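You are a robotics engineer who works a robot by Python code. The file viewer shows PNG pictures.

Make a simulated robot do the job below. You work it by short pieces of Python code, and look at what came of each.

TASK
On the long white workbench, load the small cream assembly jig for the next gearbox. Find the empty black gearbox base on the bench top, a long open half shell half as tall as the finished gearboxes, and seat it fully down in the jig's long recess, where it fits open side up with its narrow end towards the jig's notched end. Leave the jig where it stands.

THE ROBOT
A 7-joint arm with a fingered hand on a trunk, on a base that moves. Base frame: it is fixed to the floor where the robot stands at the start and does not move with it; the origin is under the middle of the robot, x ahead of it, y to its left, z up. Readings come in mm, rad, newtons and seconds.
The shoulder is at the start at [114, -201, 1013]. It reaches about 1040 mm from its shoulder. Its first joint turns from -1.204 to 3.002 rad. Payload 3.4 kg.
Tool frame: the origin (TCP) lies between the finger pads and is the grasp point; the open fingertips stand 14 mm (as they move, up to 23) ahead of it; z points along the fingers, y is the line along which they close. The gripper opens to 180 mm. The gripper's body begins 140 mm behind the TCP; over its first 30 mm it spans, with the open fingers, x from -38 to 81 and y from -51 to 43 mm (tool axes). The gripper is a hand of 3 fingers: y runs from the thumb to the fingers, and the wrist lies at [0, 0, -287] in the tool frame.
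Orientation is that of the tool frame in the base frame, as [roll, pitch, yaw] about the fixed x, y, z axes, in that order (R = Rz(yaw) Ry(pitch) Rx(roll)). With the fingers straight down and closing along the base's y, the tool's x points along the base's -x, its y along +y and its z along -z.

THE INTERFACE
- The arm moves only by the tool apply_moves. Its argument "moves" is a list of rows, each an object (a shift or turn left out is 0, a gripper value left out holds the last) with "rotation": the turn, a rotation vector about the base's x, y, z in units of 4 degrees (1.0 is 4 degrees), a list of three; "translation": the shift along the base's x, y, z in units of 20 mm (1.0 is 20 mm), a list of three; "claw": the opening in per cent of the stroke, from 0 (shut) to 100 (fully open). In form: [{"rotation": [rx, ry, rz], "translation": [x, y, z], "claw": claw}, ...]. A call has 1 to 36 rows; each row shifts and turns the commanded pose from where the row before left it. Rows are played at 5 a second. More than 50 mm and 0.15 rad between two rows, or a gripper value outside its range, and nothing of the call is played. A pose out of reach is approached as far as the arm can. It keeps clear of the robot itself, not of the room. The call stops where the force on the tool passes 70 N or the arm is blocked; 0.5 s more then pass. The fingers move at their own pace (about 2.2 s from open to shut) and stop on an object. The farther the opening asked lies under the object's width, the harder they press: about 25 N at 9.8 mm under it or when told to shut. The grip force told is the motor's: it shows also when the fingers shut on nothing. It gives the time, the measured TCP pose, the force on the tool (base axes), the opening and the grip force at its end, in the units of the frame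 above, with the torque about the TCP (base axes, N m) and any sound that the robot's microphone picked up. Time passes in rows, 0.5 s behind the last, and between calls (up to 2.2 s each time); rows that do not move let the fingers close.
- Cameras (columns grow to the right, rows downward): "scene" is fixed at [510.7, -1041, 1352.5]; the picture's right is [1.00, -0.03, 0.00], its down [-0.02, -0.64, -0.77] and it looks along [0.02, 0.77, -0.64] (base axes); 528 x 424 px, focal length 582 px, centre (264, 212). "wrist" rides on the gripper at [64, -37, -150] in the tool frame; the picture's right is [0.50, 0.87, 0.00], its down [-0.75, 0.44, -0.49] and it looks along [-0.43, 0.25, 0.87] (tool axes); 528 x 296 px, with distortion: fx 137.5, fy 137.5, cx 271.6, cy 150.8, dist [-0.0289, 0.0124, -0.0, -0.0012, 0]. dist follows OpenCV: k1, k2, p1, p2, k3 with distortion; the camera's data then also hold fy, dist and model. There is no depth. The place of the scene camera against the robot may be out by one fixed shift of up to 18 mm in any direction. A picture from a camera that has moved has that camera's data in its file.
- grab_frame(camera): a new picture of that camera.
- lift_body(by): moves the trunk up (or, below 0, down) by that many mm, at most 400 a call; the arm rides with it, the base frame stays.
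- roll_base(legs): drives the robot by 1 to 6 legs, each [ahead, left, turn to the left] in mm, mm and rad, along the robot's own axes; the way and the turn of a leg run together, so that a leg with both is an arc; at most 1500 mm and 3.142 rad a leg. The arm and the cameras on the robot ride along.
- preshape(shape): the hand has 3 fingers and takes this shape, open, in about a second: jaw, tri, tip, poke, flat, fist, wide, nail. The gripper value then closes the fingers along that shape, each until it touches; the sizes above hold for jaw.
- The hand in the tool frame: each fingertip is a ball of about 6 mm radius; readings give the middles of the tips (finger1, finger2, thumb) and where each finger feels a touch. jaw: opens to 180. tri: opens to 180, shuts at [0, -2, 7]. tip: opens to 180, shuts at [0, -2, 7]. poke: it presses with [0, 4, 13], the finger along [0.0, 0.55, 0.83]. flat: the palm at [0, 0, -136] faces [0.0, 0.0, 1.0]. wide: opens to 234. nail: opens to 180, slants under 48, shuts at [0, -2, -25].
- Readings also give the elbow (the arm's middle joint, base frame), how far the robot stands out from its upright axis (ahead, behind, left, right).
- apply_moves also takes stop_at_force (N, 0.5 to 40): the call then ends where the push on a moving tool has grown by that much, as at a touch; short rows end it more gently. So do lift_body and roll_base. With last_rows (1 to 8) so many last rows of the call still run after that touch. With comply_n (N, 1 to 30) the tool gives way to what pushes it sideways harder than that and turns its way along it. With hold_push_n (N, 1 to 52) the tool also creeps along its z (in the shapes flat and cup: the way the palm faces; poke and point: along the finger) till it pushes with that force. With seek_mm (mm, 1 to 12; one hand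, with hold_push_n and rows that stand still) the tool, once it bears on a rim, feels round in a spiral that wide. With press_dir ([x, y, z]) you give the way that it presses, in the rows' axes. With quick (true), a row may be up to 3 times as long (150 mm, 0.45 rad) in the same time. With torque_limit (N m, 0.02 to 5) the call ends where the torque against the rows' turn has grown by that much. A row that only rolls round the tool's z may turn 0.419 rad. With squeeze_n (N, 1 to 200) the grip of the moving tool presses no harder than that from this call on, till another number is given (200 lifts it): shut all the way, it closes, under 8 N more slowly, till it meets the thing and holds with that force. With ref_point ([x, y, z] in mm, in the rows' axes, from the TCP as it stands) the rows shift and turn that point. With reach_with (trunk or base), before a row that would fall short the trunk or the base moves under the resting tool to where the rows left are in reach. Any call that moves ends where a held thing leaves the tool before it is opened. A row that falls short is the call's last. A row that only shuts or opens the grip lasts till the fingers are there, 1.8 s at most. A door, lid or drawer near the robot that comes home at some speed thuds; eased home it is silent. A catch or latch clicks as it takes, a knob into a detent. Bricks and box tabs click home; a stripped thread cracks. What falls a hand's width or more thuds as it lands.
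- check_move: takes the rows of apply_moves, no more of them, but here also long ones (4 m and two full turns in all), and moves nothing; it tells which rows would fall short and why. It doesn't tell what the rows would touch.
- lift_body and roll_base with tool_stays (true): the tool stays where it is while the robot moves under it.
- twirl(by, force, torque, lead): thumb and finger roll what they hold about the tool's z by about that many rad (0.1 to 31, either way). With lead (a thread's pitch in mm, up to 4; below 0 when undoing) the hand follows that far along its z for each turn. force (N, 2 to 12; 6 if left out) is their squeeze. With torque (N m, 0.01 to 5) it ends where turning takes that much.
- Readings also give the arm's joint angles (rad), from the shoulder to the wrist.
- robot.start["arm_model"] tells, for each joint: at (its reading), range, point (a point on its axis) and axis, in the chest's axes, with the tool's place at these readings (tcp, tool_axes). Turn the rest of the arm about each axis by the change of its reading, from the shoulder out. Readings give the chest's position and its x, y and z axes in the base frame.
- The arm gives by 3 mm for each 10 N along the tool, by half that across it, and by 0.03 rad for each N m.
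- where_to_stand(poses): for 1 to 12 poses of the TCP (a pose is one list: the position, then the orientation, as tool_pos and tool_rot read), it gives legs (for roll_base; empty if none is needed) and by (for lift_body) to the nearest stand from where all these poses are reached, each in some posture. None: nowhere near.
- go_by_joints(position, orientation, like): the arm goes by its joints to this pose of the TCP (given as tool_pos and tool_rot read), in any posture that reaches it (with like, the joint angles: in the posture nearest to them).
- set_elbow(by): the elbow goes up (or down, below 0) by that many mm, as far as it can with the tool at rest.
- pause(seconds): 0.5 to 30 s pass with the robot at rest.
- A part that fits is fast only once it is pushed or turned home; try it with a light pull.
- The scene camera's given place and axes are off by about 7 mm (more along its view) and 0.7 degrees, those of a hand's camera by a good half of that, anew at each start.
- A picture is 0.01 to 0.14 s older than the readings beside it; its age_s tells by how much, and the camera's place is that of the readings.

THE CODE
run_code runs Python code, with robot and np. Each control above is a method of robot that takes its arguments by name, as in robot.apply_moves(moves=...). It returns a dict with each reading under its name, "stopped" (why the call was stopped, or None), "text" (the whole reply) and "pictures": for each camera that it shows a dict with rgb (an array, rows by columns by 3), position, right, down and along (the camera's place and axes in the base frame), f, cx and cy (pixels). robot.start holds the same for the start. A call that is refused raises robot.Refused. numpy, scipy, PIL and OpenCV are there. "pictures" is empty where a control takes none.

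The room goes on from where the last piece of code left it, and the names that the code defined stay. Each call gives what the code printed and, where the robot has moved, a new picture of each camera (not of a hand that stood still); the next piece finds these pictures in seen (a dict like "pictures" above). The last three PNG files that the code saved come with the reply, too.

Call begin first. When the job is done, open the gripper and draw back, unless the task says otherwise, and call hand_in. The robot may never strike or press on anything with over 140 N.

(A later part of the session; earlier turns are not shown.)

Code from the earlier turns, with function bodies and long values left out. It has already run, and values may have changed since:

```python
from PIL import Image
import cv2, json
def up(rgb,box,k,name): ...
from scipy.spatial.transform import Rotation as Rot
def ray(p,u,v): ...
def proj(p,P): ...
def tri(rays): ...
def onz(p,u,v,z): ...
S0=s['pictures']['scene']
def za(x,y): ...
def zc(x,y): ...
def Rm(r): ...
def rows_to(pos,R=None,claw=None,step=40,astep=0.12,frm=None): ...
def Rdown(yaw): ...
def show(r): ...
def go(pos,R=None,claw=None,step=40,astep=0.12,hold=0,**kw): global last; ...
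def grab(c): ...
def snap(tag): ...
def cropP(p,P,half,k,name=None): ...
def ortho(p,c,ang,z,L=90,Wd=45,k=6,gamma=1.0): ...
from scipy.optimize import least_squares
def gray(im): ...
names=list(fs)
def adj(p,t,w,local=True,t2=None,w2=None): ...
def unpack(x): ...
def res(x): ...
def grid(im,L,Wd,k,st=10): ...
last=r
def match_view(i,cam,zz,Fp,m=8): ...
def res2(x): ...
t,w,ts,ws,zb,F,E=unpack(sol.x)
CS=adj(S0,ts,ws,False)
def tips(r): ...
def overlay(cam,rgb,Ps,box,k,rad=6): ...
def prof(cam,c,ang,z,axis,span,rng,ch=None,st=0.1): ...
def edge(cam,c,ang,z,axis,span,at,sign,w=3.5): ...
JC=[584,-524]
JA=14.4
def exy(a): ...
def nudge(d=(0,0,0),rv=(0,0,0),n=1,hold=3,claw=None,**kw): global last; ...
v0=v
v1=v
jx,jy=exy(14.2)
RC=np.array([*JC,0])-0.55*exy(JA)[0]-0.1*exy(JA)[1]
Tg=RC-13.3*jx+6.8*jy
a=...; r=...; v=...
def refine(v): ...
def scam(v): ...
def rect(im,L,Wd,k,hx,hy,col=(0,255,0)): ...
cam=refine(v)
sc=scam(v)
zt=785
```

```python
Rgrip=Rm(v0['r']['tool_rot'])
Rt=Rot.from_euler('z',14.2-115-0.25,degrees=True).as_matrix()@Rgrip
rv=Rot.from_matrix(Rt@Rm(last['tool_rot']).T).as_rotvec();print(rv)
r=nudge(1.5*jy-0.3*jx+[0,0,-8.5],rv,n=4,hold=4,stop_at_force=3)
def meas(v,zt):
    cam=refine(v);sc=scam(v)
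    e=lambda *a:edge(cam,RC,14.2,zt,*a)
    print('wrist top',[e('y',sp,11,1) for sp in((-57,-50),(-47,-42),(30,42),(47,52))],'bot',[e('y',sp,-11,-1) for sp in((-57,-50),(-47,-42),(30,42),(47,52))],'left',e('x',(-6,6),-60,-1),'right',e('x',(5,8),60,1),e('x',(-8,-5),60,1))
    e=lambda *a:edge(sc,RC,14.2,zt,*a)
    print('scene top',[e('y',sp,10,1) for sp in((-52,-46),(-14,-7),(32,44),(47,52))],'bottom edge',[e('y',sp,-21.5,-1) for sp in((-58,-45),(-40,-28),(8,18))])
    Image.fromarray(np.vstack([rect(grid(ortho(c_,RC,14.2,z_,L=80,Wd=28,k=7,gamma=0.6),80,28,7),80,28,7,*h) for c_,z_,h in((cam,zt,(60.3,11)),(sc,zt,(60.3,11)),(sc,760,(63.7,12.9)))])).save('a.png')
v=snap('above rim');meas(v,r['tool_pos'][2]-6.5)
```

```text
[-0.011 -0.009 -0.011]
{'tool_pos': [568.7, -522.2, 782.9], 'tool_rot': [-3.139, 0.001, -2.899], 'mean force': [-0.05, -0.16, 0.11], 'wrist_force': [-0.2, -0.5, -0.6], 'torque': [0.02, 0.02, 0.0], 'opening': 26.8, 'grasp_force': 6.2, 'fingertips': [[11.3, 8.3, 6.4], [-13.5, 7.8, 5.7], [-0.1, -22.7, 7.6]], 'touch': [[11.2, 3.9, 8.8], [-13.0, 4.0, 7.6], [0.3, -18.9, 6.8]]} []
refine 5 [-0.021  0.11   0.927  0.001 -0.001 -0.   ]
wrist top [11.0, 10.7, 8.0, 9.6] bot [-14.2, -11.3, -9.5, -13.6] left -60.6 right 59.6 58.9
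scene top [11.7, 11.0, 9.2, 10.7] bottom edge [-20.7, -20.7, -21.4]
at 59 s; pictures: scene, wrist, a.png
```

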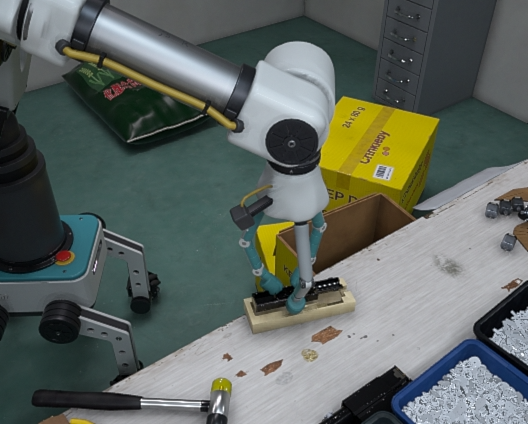

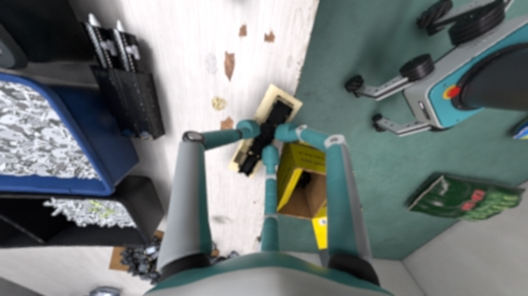

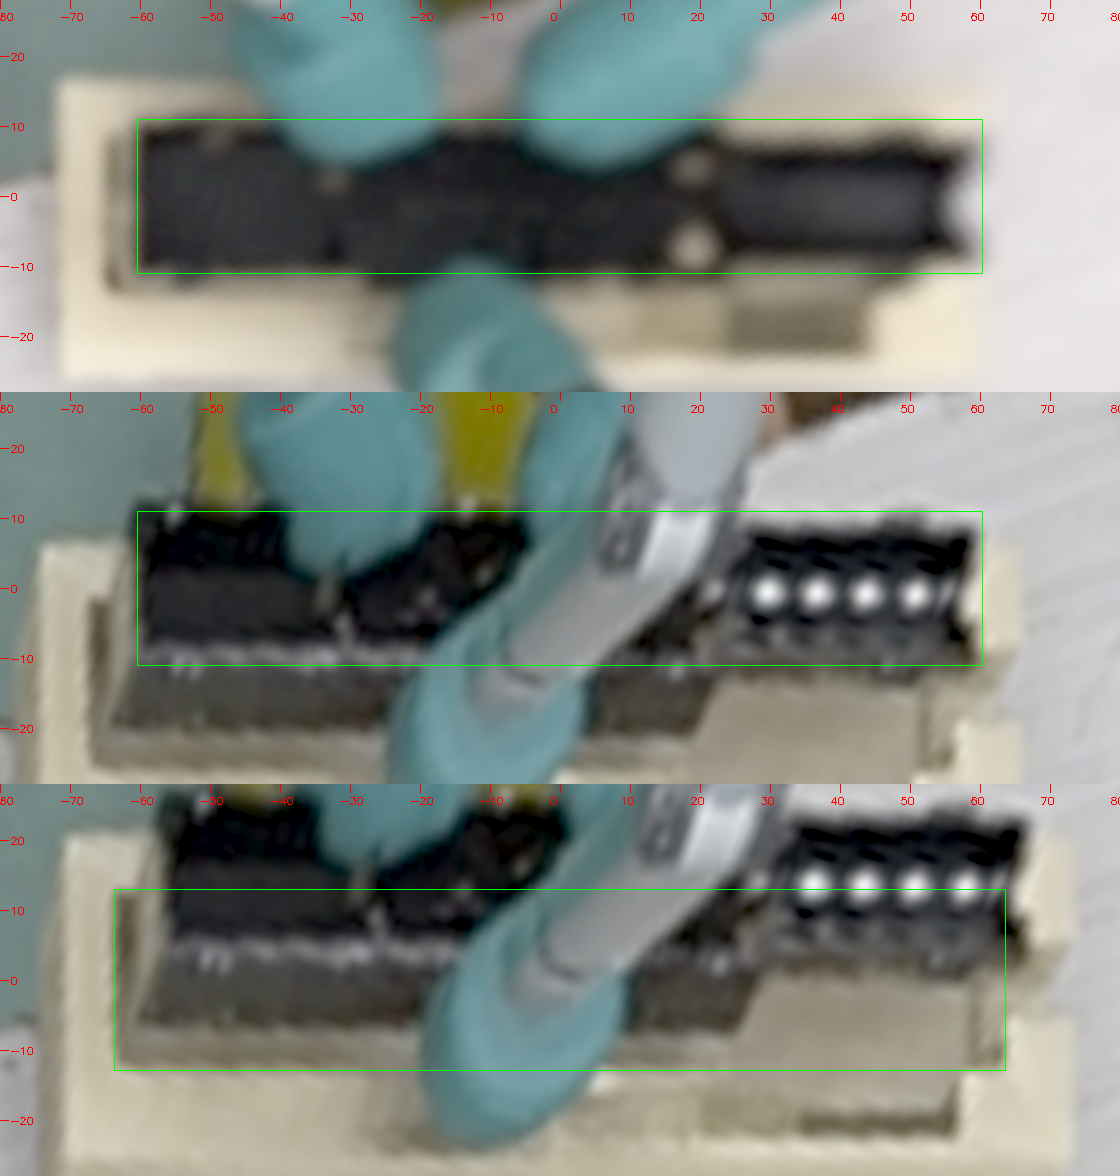

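```python
r=nudge(0.5*jy+0.5*jx+[0,0,-2],(0,0,0.003),n=2,hold=2,stop_at_force=2)
r=nudge((0,0,-8),n=16,hold=2,stop_at_force=2)
print(r['text'])
v=snap('in');meas(v,r['tool_pos'][2]-6.5)
up(v['scene']['rgb'],(235,245,375,345),8,'b.png')
```

```text
{'tool_pos': [571.0, -520.6, 780.4], 'tool_rot': [-3.139, 0.001, -2.899], 'mean force': [-0.04, 0.28, 0.23], 'wrist_force': [-0.1, -0.8, 0.0], 'torque': [0.0, 0.0, 0.01], 'opening': 26.8, 'grasp_force': 5.8, 'fingertips': [[11.3, 8.3, 6.4], [-13.5, 7.8, 5.7], [-0.1, -22.7, 7.6]], 'touch': [[10.8, 4.0, 7.2], [-13.6, 5.2, 8.1], [0.2, -18.5, 6.8]]} []
{'tool_pos': [568.8, -520.8, 773.5], 'tool_rot': [-3.139, 0.001, -2.901], 'mean force': [-0.19, 0.07, 1.61], 'wrist_force': [-1.0, 0.6, 1.1], 'torque': [-0.08, 0.03, -0.02], 'opening': 26.8, 'grasp_force': 6.0, 'fingertips': [[11.3, 8.3, 6.4], [-13.5, 7.8, 5.7], [-0.1, -22.7, 7.6]], 'touch': [[10.9, 4.1, 8.1], [-13.1, 5.1, 7.8], [-0.6, -19.8, 8.2]]} []
clock: 64.1
tool_pos: [568.8, -520.8, 773.5]
tool_rot: [-3.139, 0.001, -2.901]
wrist_force: [-1.0, 0.6, 1.1]
mean force: [-0.19, 0.07, 1.61]
torque: [-0.08, 0.03, -0.02]
opening: 26.8
grasp_force: 6.0
shape: jaw
fingertips: [[11.3, 8.3, 6.4], [-13.5, 7.8, 5.7], [-0.1, -22.7, 7.6]]
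touch: [[10.9, 4.1, 8.1], [-13.1, 5.1, 7.8], [-0.6, -19.8, 8.2]]
joint angles: [-0.108, 2.196, -0.089, 1.499, -0.899, 1.11, 1.211]
elbow: [234.8, -515.1, 1203.7]
joints allow a turn about the tool's z of: [2.094, -4.363]
trunk travel left (down, up): [-125.0, 417.0]
robot x, y, heading: [-0.3, -1.9, -0.001]
stands out: [624.0, 290.0, 269.0, 631.0]
chest position: [99.0, -6.3, 1020.8]
chest axes: [[0.9485, 0.0019, -0.3167], [0.0, 1.0, 0.0059], [0.3167, -0.0056, 0.9485]]
refine 4 [ 0.451 -0.326 -0.177 -0.    -0.     0.   ]
wrist top [12.3, 12.1, 10.2, 10.9] bot [-13.2, -13.6, -8.2, -12.7] left -63.5 right 60.2 60.0
scene top [13.4, 12.7, 10.8, 12.1] bottom edge [-18.1, -18.2, -18.1]
at 64 s; pictures: scene, wrist, a.png, b.png
```

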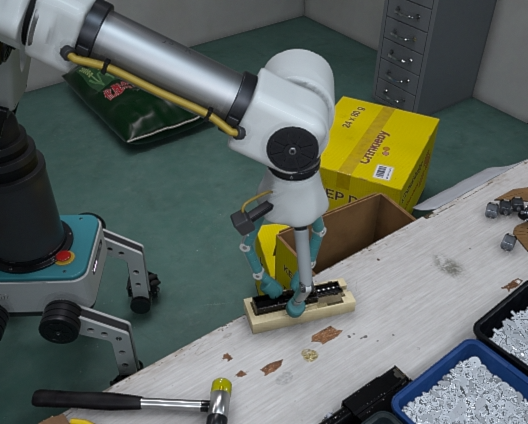

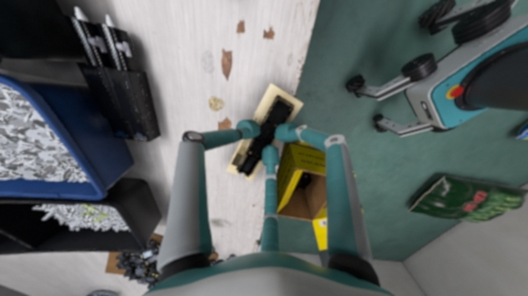

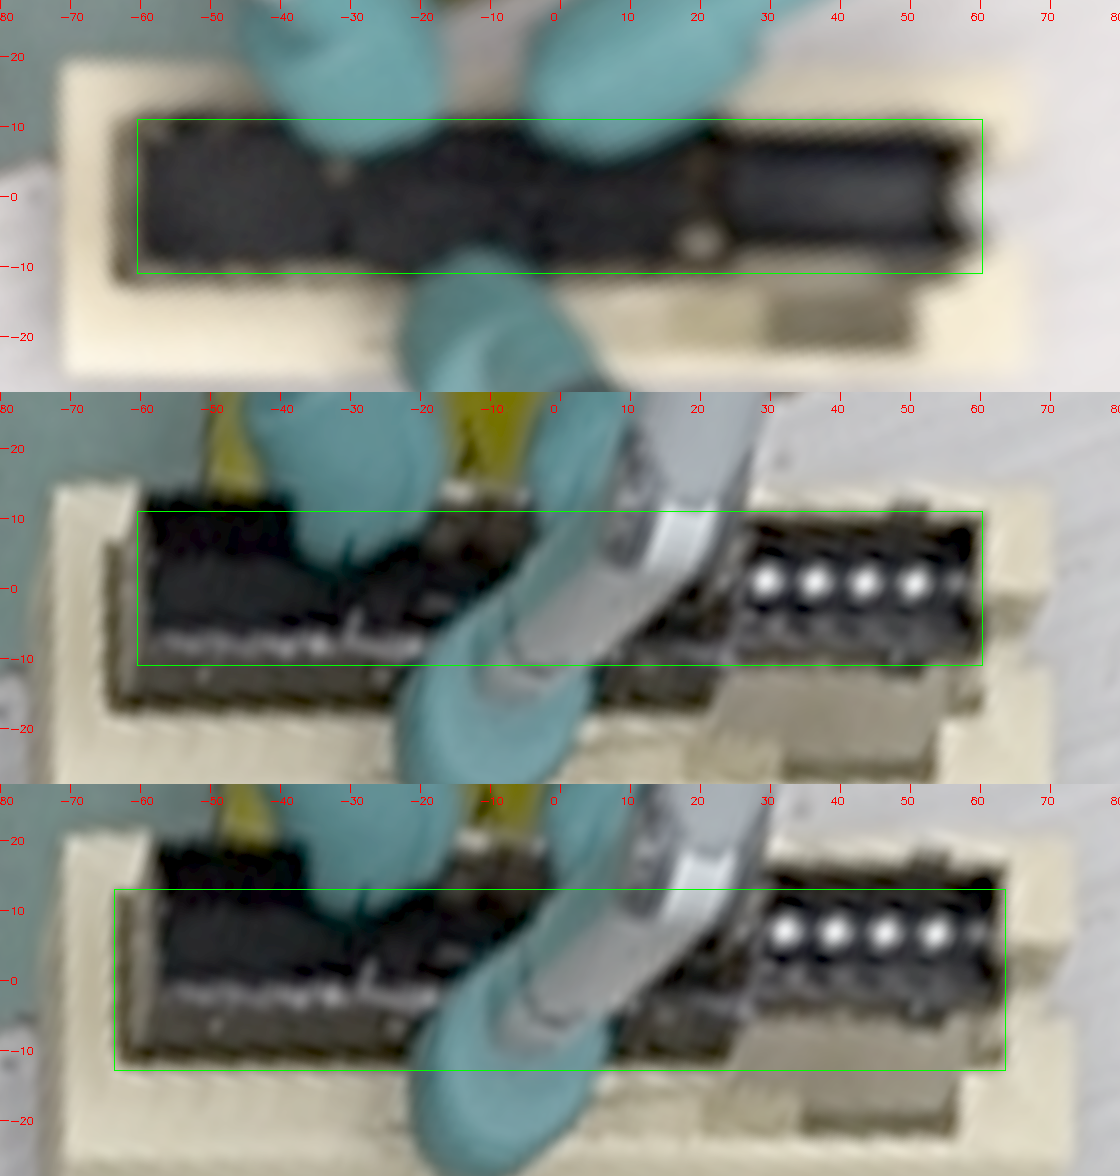

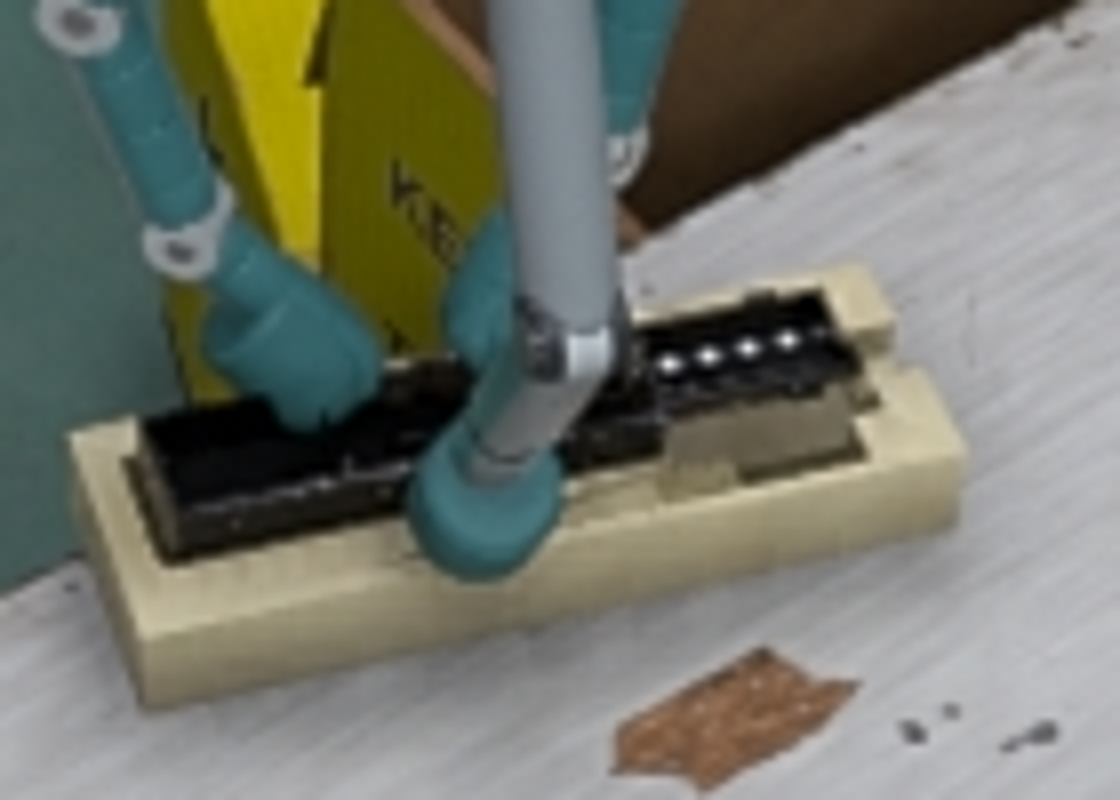

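```python
r=nudge(-0.7*jy+[0,0,1.3],n=2,hold=3)
r=nudge(claw=22,n=1,hold=6)
print(r['text'])
v=snap('released')
up(v['scene']['rgb'],(235,245,375,345),8,'b.png')
up(v['wrist']['rgb'],(215,75,325,185),8,'c.png')
```

```text
{'tool_pos': [569.6, -521.9, 774.0], 'tool_rot': [-3.139, 0.001, -2.899], 'mean force': [-0.04, 0.01, -0.16], 'wrist_force': [0.4, -0.4, 0.7], 'torque': [0.04, 0.0, -0.03], 'opening': 26.8, 'grasp_force': 5.4, 'fingertips': [[11.3, 8.3, 6.4], [-13.5, 7.8, 5.7], [-0.1, -22.7, 7.6]], 'touch': [[10.9, 3.8, 8.0], [-12.1, 5.0, 8.0], [0.7, -19.4, 7.1]]} []
{'tool_pos': [569.6, -521.9, 774.3], 'tool_rot': [-3.139, 0.001, -2.899], 'mean force': [-0.09, -0.07, 0.18], 'wrist_force': [0.0, 0.6, 0.9], 'torque': [0.0, 0.03, -0.02], 'opening': 38.8, 'grasp_force': 0.0, 'fingertips': [[22.9, 13.6, 6.6], [-23.4, 13.1, 6.4], [-0.2, -25.2, 6.6]], 'touch': [[23.9, 11.9, 14.9], [-23.1, 13.0, 15.8], None]} []
clock: 67.6
tool_pos: [569.6, -521.9, 774.3]
tool_rot: [-3.139, 0.001, -2.899]
wrist_force: [0.0, 0.6, 0.9]
mean force: [-0.09, -0.07, 0.18]
torque: [0.0, 0.03, -0.02]
opening: 38.8
grasp_force: 0.0
shape: jaw
fingertips: [[22.9, 13.6, 6.6], [-23.4, 13.1, 6.4], [-0.2, -25.2, 6.6]]
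touch: [[23.9, 11.9, 14.9], [-23.1, 13.0, 15.8], -]
joint angles: [-0.106, 2.194, -0.089, 1.497, -0.899, 1.114, 1.208]
elbow: [234.8, -515.1, 1203.7]
joints allow a turn about the tool's z of: [2.094, -4.363]
trunk travel left (down, up): [-125.0, 417.0]
robot x, y, heading: [-0.3, -1.9, -0.001]
stands out: [628.0, 290.0, 269.0, 631.0]
chest position: [99.0, -6.4, 1020.8]
chest axes: [[0.9485, 0.0019, -0.3168], [0.0, 1.0, 0.0059], [0.3168, -0.0056, 0.9485]]
at 68 s; pictures: scene, wrist, b.png, c.png
```

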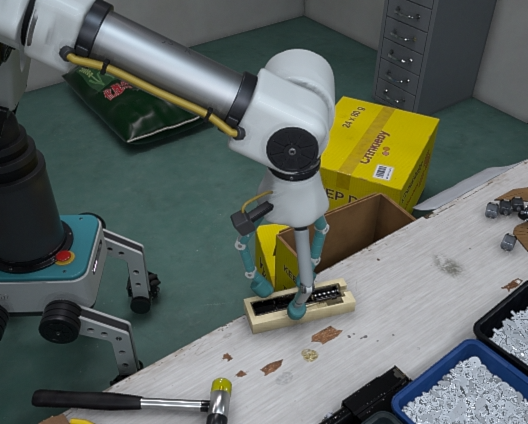

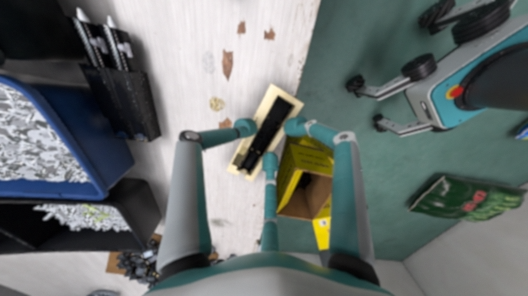

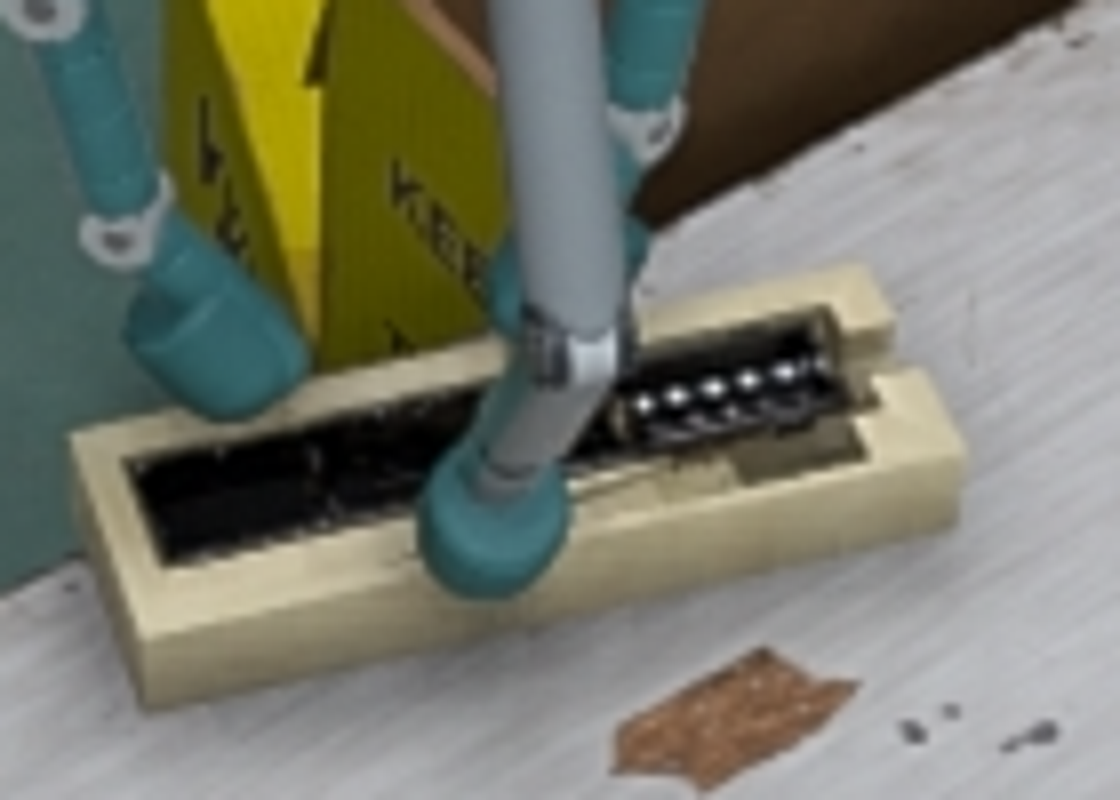

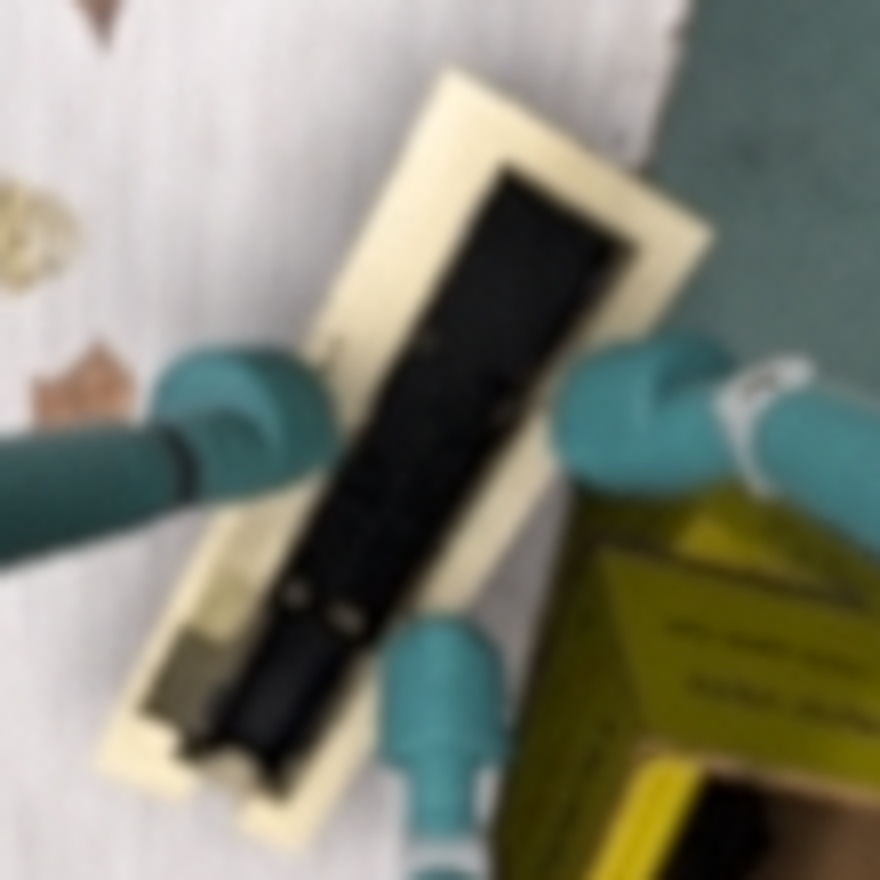

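```python
r=nudge((0,0,30),n=4,hold=1)
r=go([590,-505,812],Rdown(14),claw=100,hold=8,step=15);va=snap('check1')
r=go([610,-495,850],Rdown(40),hold=0)
r=go([640,-470,840],Rdown(105),hold=5);vb=snap('check2')
ca=refine(va);cb=refine(vb);sc=scam(vb)
Image.fromarray(np.vstack([rect(grid(ortho(c_,RC,14.2,760,L=80,Wd=28,k=7,gamma=0.6),80,28,7),80,28,7,63.7,12.9) for c_ in (ca,cb,sc)])).save('a.png')
g=np.mean([grab('scene')['rgb'].astype(float) for _ in range(4)],0).astype(np.uint8)
up(g,(235,260,375,345),8,'b.png')
```

```text
{'tool_pos': [570.3, -520.7, 804.7], 'tool_rot': [-3.139, 0.001, -2.899], 'wrist_force': [0.0, 0.1, -0.3], 'torque': [0.0, 0.02, 0.01], 'opening': 38.9, 'grasp_force': 0.0, 'fingertips': [[22.9, 13.6, 6.6], [-23.4, 13.1, 6.4], [-0.2, -25.2, 6.6]]} []
{'stopped': None, 'clock': 70.9, 'tool_pos': [589.1, -505.9, 811.2], 'tool_rot': [-3.139, 0.001, -2.899], 'wrist_force': [0.4, 0.2, 0.0], 'torque': [0.01, -0.03, 0.0], 'opening': 179.7, 'grasp_force': 0.1, 'fingertips': [[83.2, 47.9, 7.3], [-82.9, 48.4, 7.8], [-0.6, -95.5, 7.4]]}
{'stopped': None, 'clock': 72.3, 'tool_pos': [609.4, -495.7, 849.5], 'tool_rot': [3.137, 0.002, -2.447], 'wrist_force': [0.3, -0.1, -0.3], 'torque': [0.02, 0.0, -0.02], 'opening': 179.7, 'grasp_force': 0.1, 'fingertips': [[83.2, 47.9, 7.3], [-82.9, 48.4, 7.8], [-0.6, -95.5, 7.4]]}
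{'stopped': None, 'clock': 75.4, 'tool_pos': [639.8, -470.4, 840.7], 'tool_rot': [-3.137, 0.003, -1.314], 'wrist_force': [0.2, 0.5, 0.1], 'torque': [-0.02, -0.01, 0.02], 'opening': 179.7, 'grasp_force': 0.2, 'fingertips': [[83.2, 47.9, 7.3], [-82.9, 48.4, 7.8], [-0.6, -95.5, 7.4]]}
refine 6 [ 1.649 -0.115  0.477  0.    -0.002  0.001]
refine 5 [-0.757  0.389 -0.399  0.     0.001 -0.001]
at 75 s; pictures: scene, wrist, a.png, b.png
```

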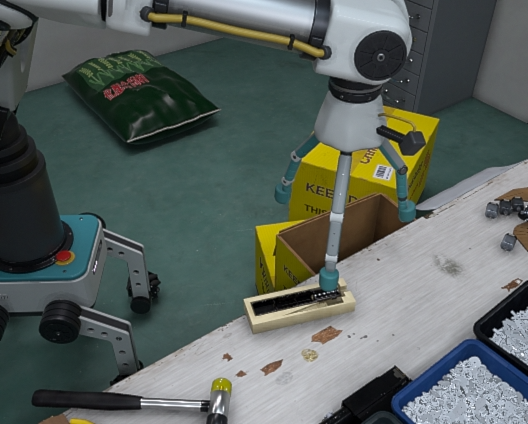

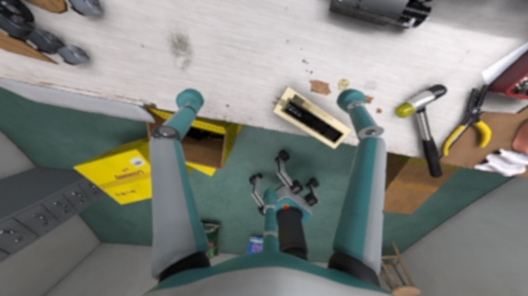

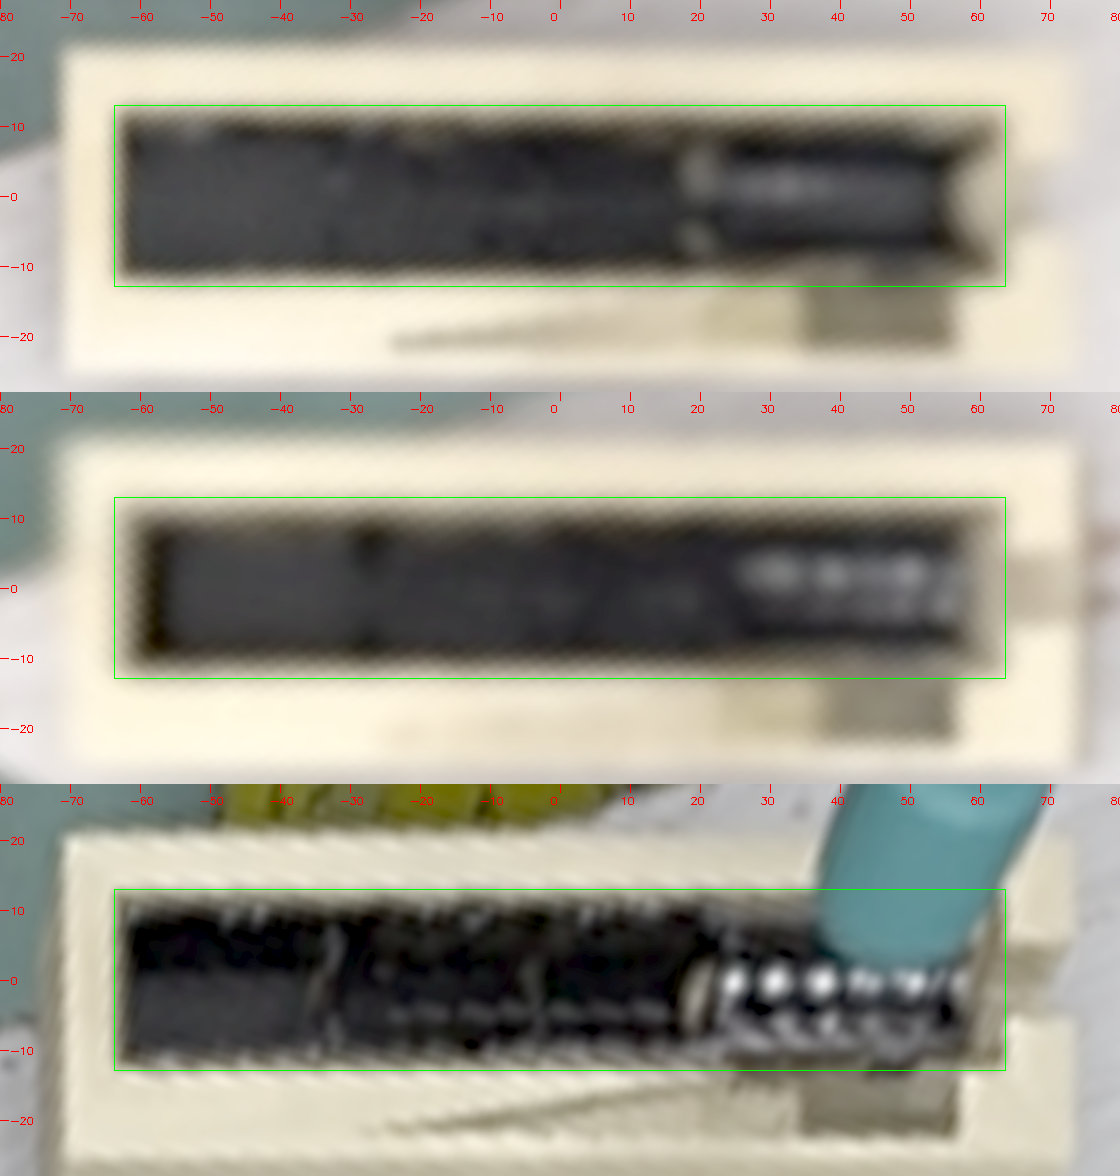

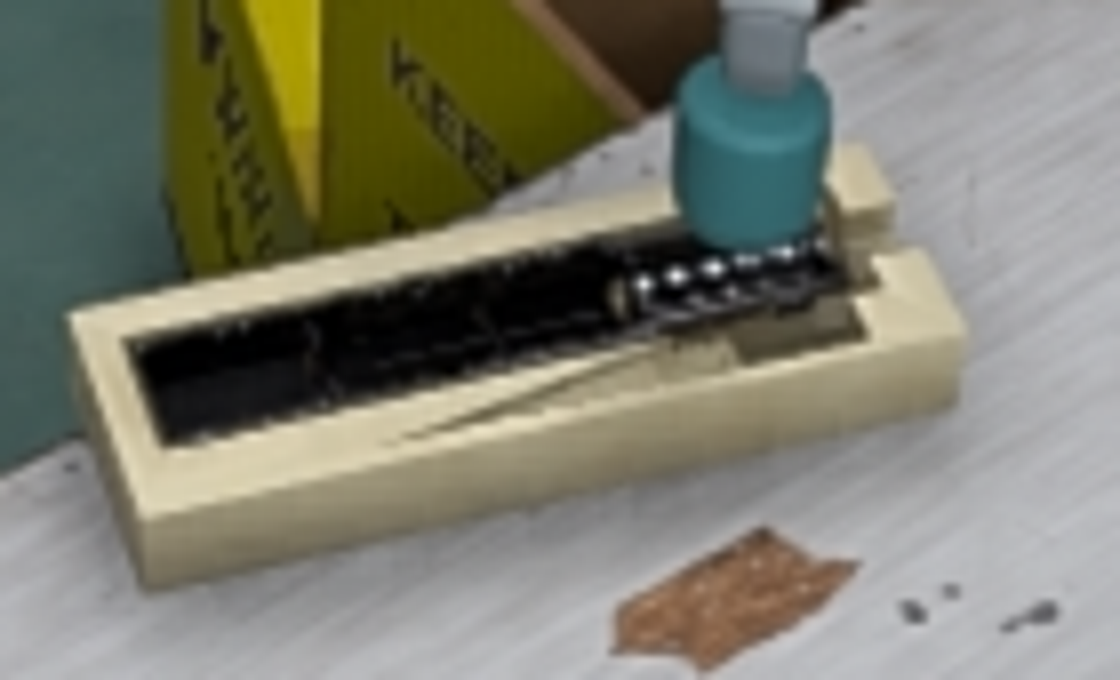

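```python
r=go([600,-460,930],Rdown(60),hold=0,step=30)
r=go([450,-430,990],Rdown(10),hold=3,step=35)
g=np.mean([grab('scene')['rgb'].astype(float) for _ in range(4)],0).astype(np.uint8)
sc=dict(CS);sc['rgb']=g
d=CS['position']-np.array([RC[0],RC[1],760]);slope=-(d@jy)/d[2];print('slope',slope)
fl=[edge(CS,RC,14.2,760,'y',sp,3.5,-1) for sp in((-55,-35),(-15,15),(30,50))]
print('empty recess: floor edge',fl,'depth',[(12.9-f)/slope for f in fl])
print('far top edge of base',[edge(sc,RC,14.2,760,'y',sp,11,1) for sp in((-58,-50),(-44,-36),(-28,-20),(-8,2),(14,21))],[edge(sc,RC,14.2,760,'y',sp,8.5,1,2.5) for sp in((28,42),)])
print('jig outer now/before',[(edge(c_,RC,14.2,760,'x',(-15,15),-71,1),edge(c_,RC,14.2,760,'y',(-60,-30),21,-1),edge(c_,RC,14.2,760,'y',(30,60),21,-1)) for c_ in(sc,CS)])
Image.fromarray(np.vstack([grid(ortho(c_,RC,14.2,760,L=80,Wd=28,k=7,gamma=0.6),80,28,7) for c_ in (CS,sc)])).save('a.png')
up(g,(235,260,375,345),8,'b.png')
df=np.abs(g.astype(float)-S0['rgb']).max(2);Image.fromarray(np.clip(df*3,0,255).astype(np.uint8)).resize((1056,848)).save('c.png')
```

```text
{'stopped': None, 'clock': 77.4, 'tool_pos': [601.3, -460.1, 929.6], 'tool_rot': [-3.139, 0.004, -2.092], 'wrist_force': [-0.6, 0.3, 0.0], 'torque': [-0.01, 0.04, 0.0], 'opening': 179.7, 'grasp_force': 0.0, 'fingertips': [[83.2, 47.9, 7.3], [-82.9, 48.4, 7.8], [-0.6, -95.5, 7.4]]}
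{'stopped': None, 'clock': 79.8, 'tool_pos': [448.1, -432.2, 990.7], 'tool_rot': [-3.136, 0.0, -2.972], 'wrist_force': [0.2, 0.1, -0.7], 'torque': [-0.02, -0.02, 0.03], 'opening': 179.7, 'grasp_force': 0.0, 'fingertips': [[83.2, 47.9, 7.3], [-82.9, 48.4, 7.8], [-0.6, -95.5, 7.4]]}
slope 0.8432713110136103
empty recess: floor edge [3.1, 3.3, 3.4] depth [np.float64(11.621408047453222), np.float64(11.384236454648056), np.float64(11.265650658245471)]
far top edge of base [12.6, 12.6, 12.3, 12.5, 12.5] [8.5]
jig outer now/before [(-70.7, 20.8, 20.2), (-70.7, 20.8, 20.3)]
at 80 s; pictures: scene, wrist, a.png, b.png, c.png
```

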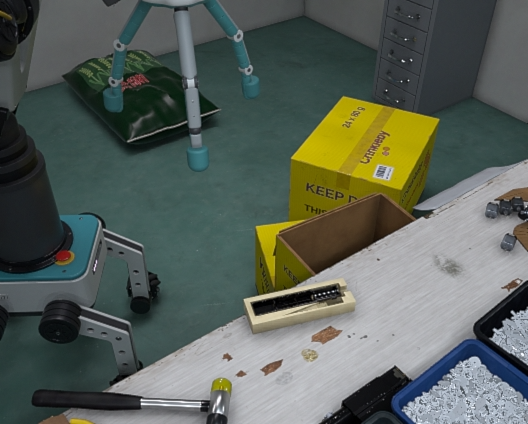

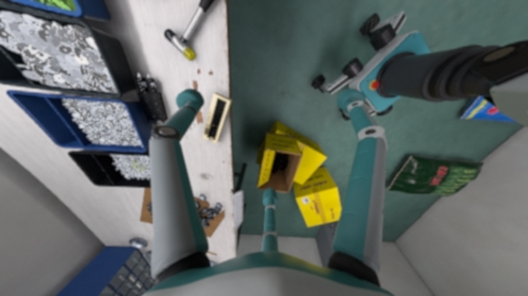

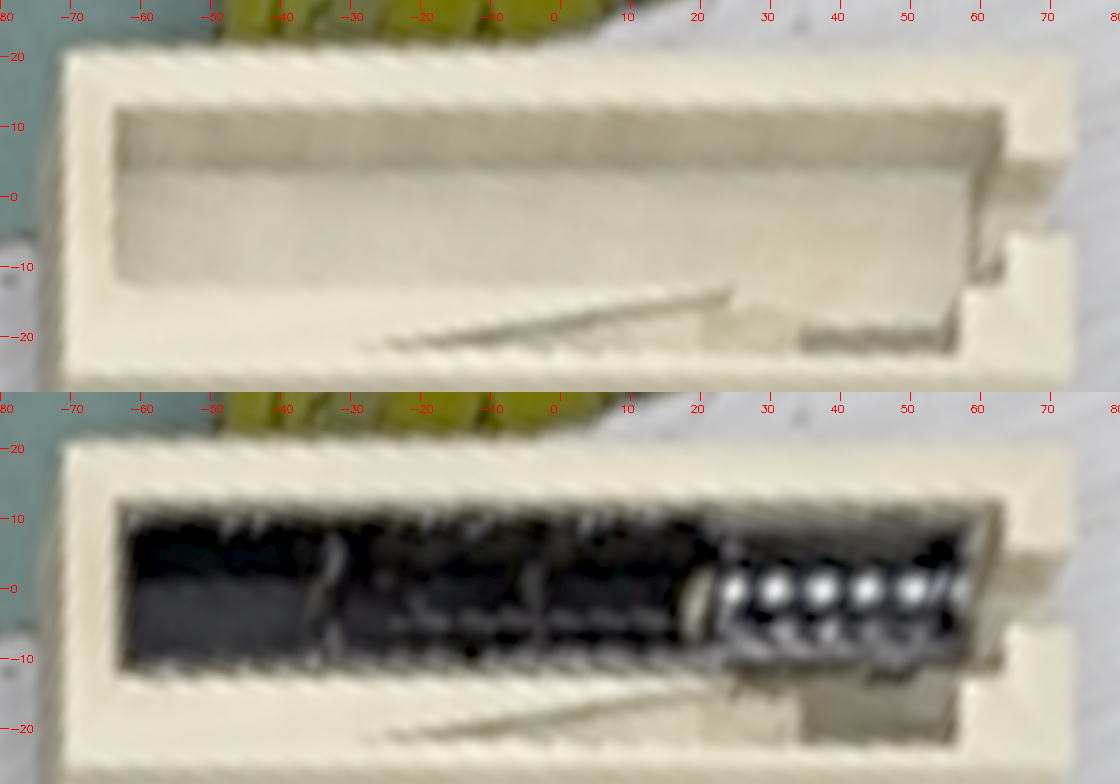

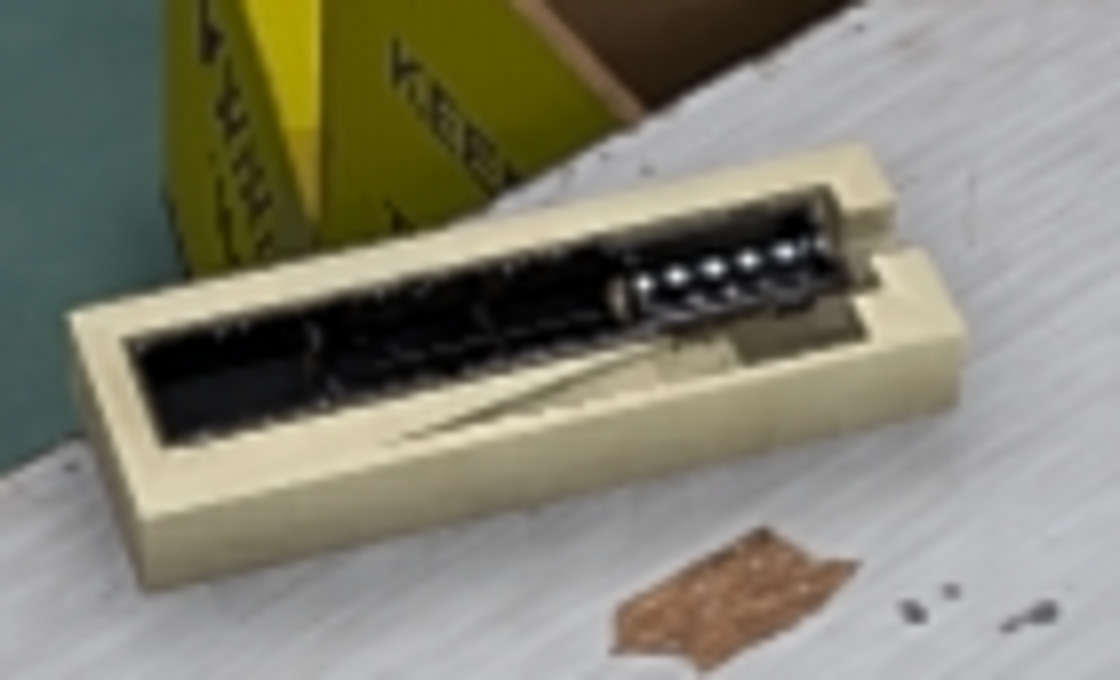

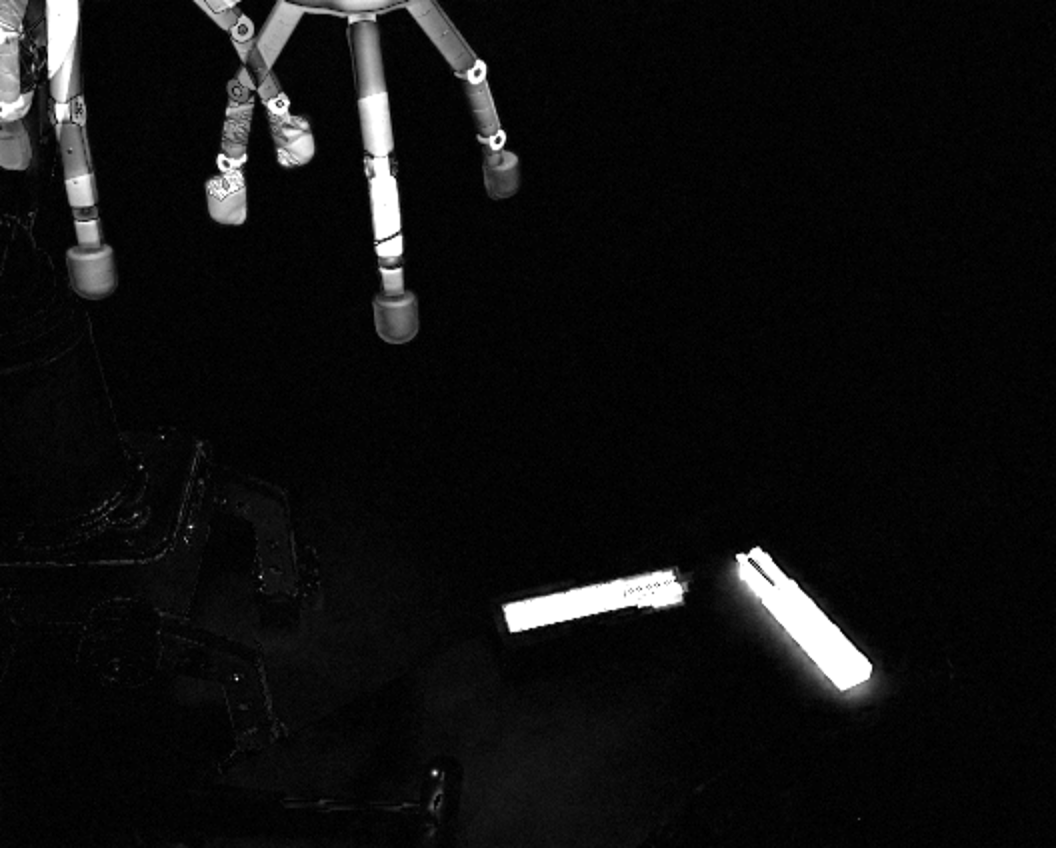

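Request:
hand_in()

```text
Handed in.
```

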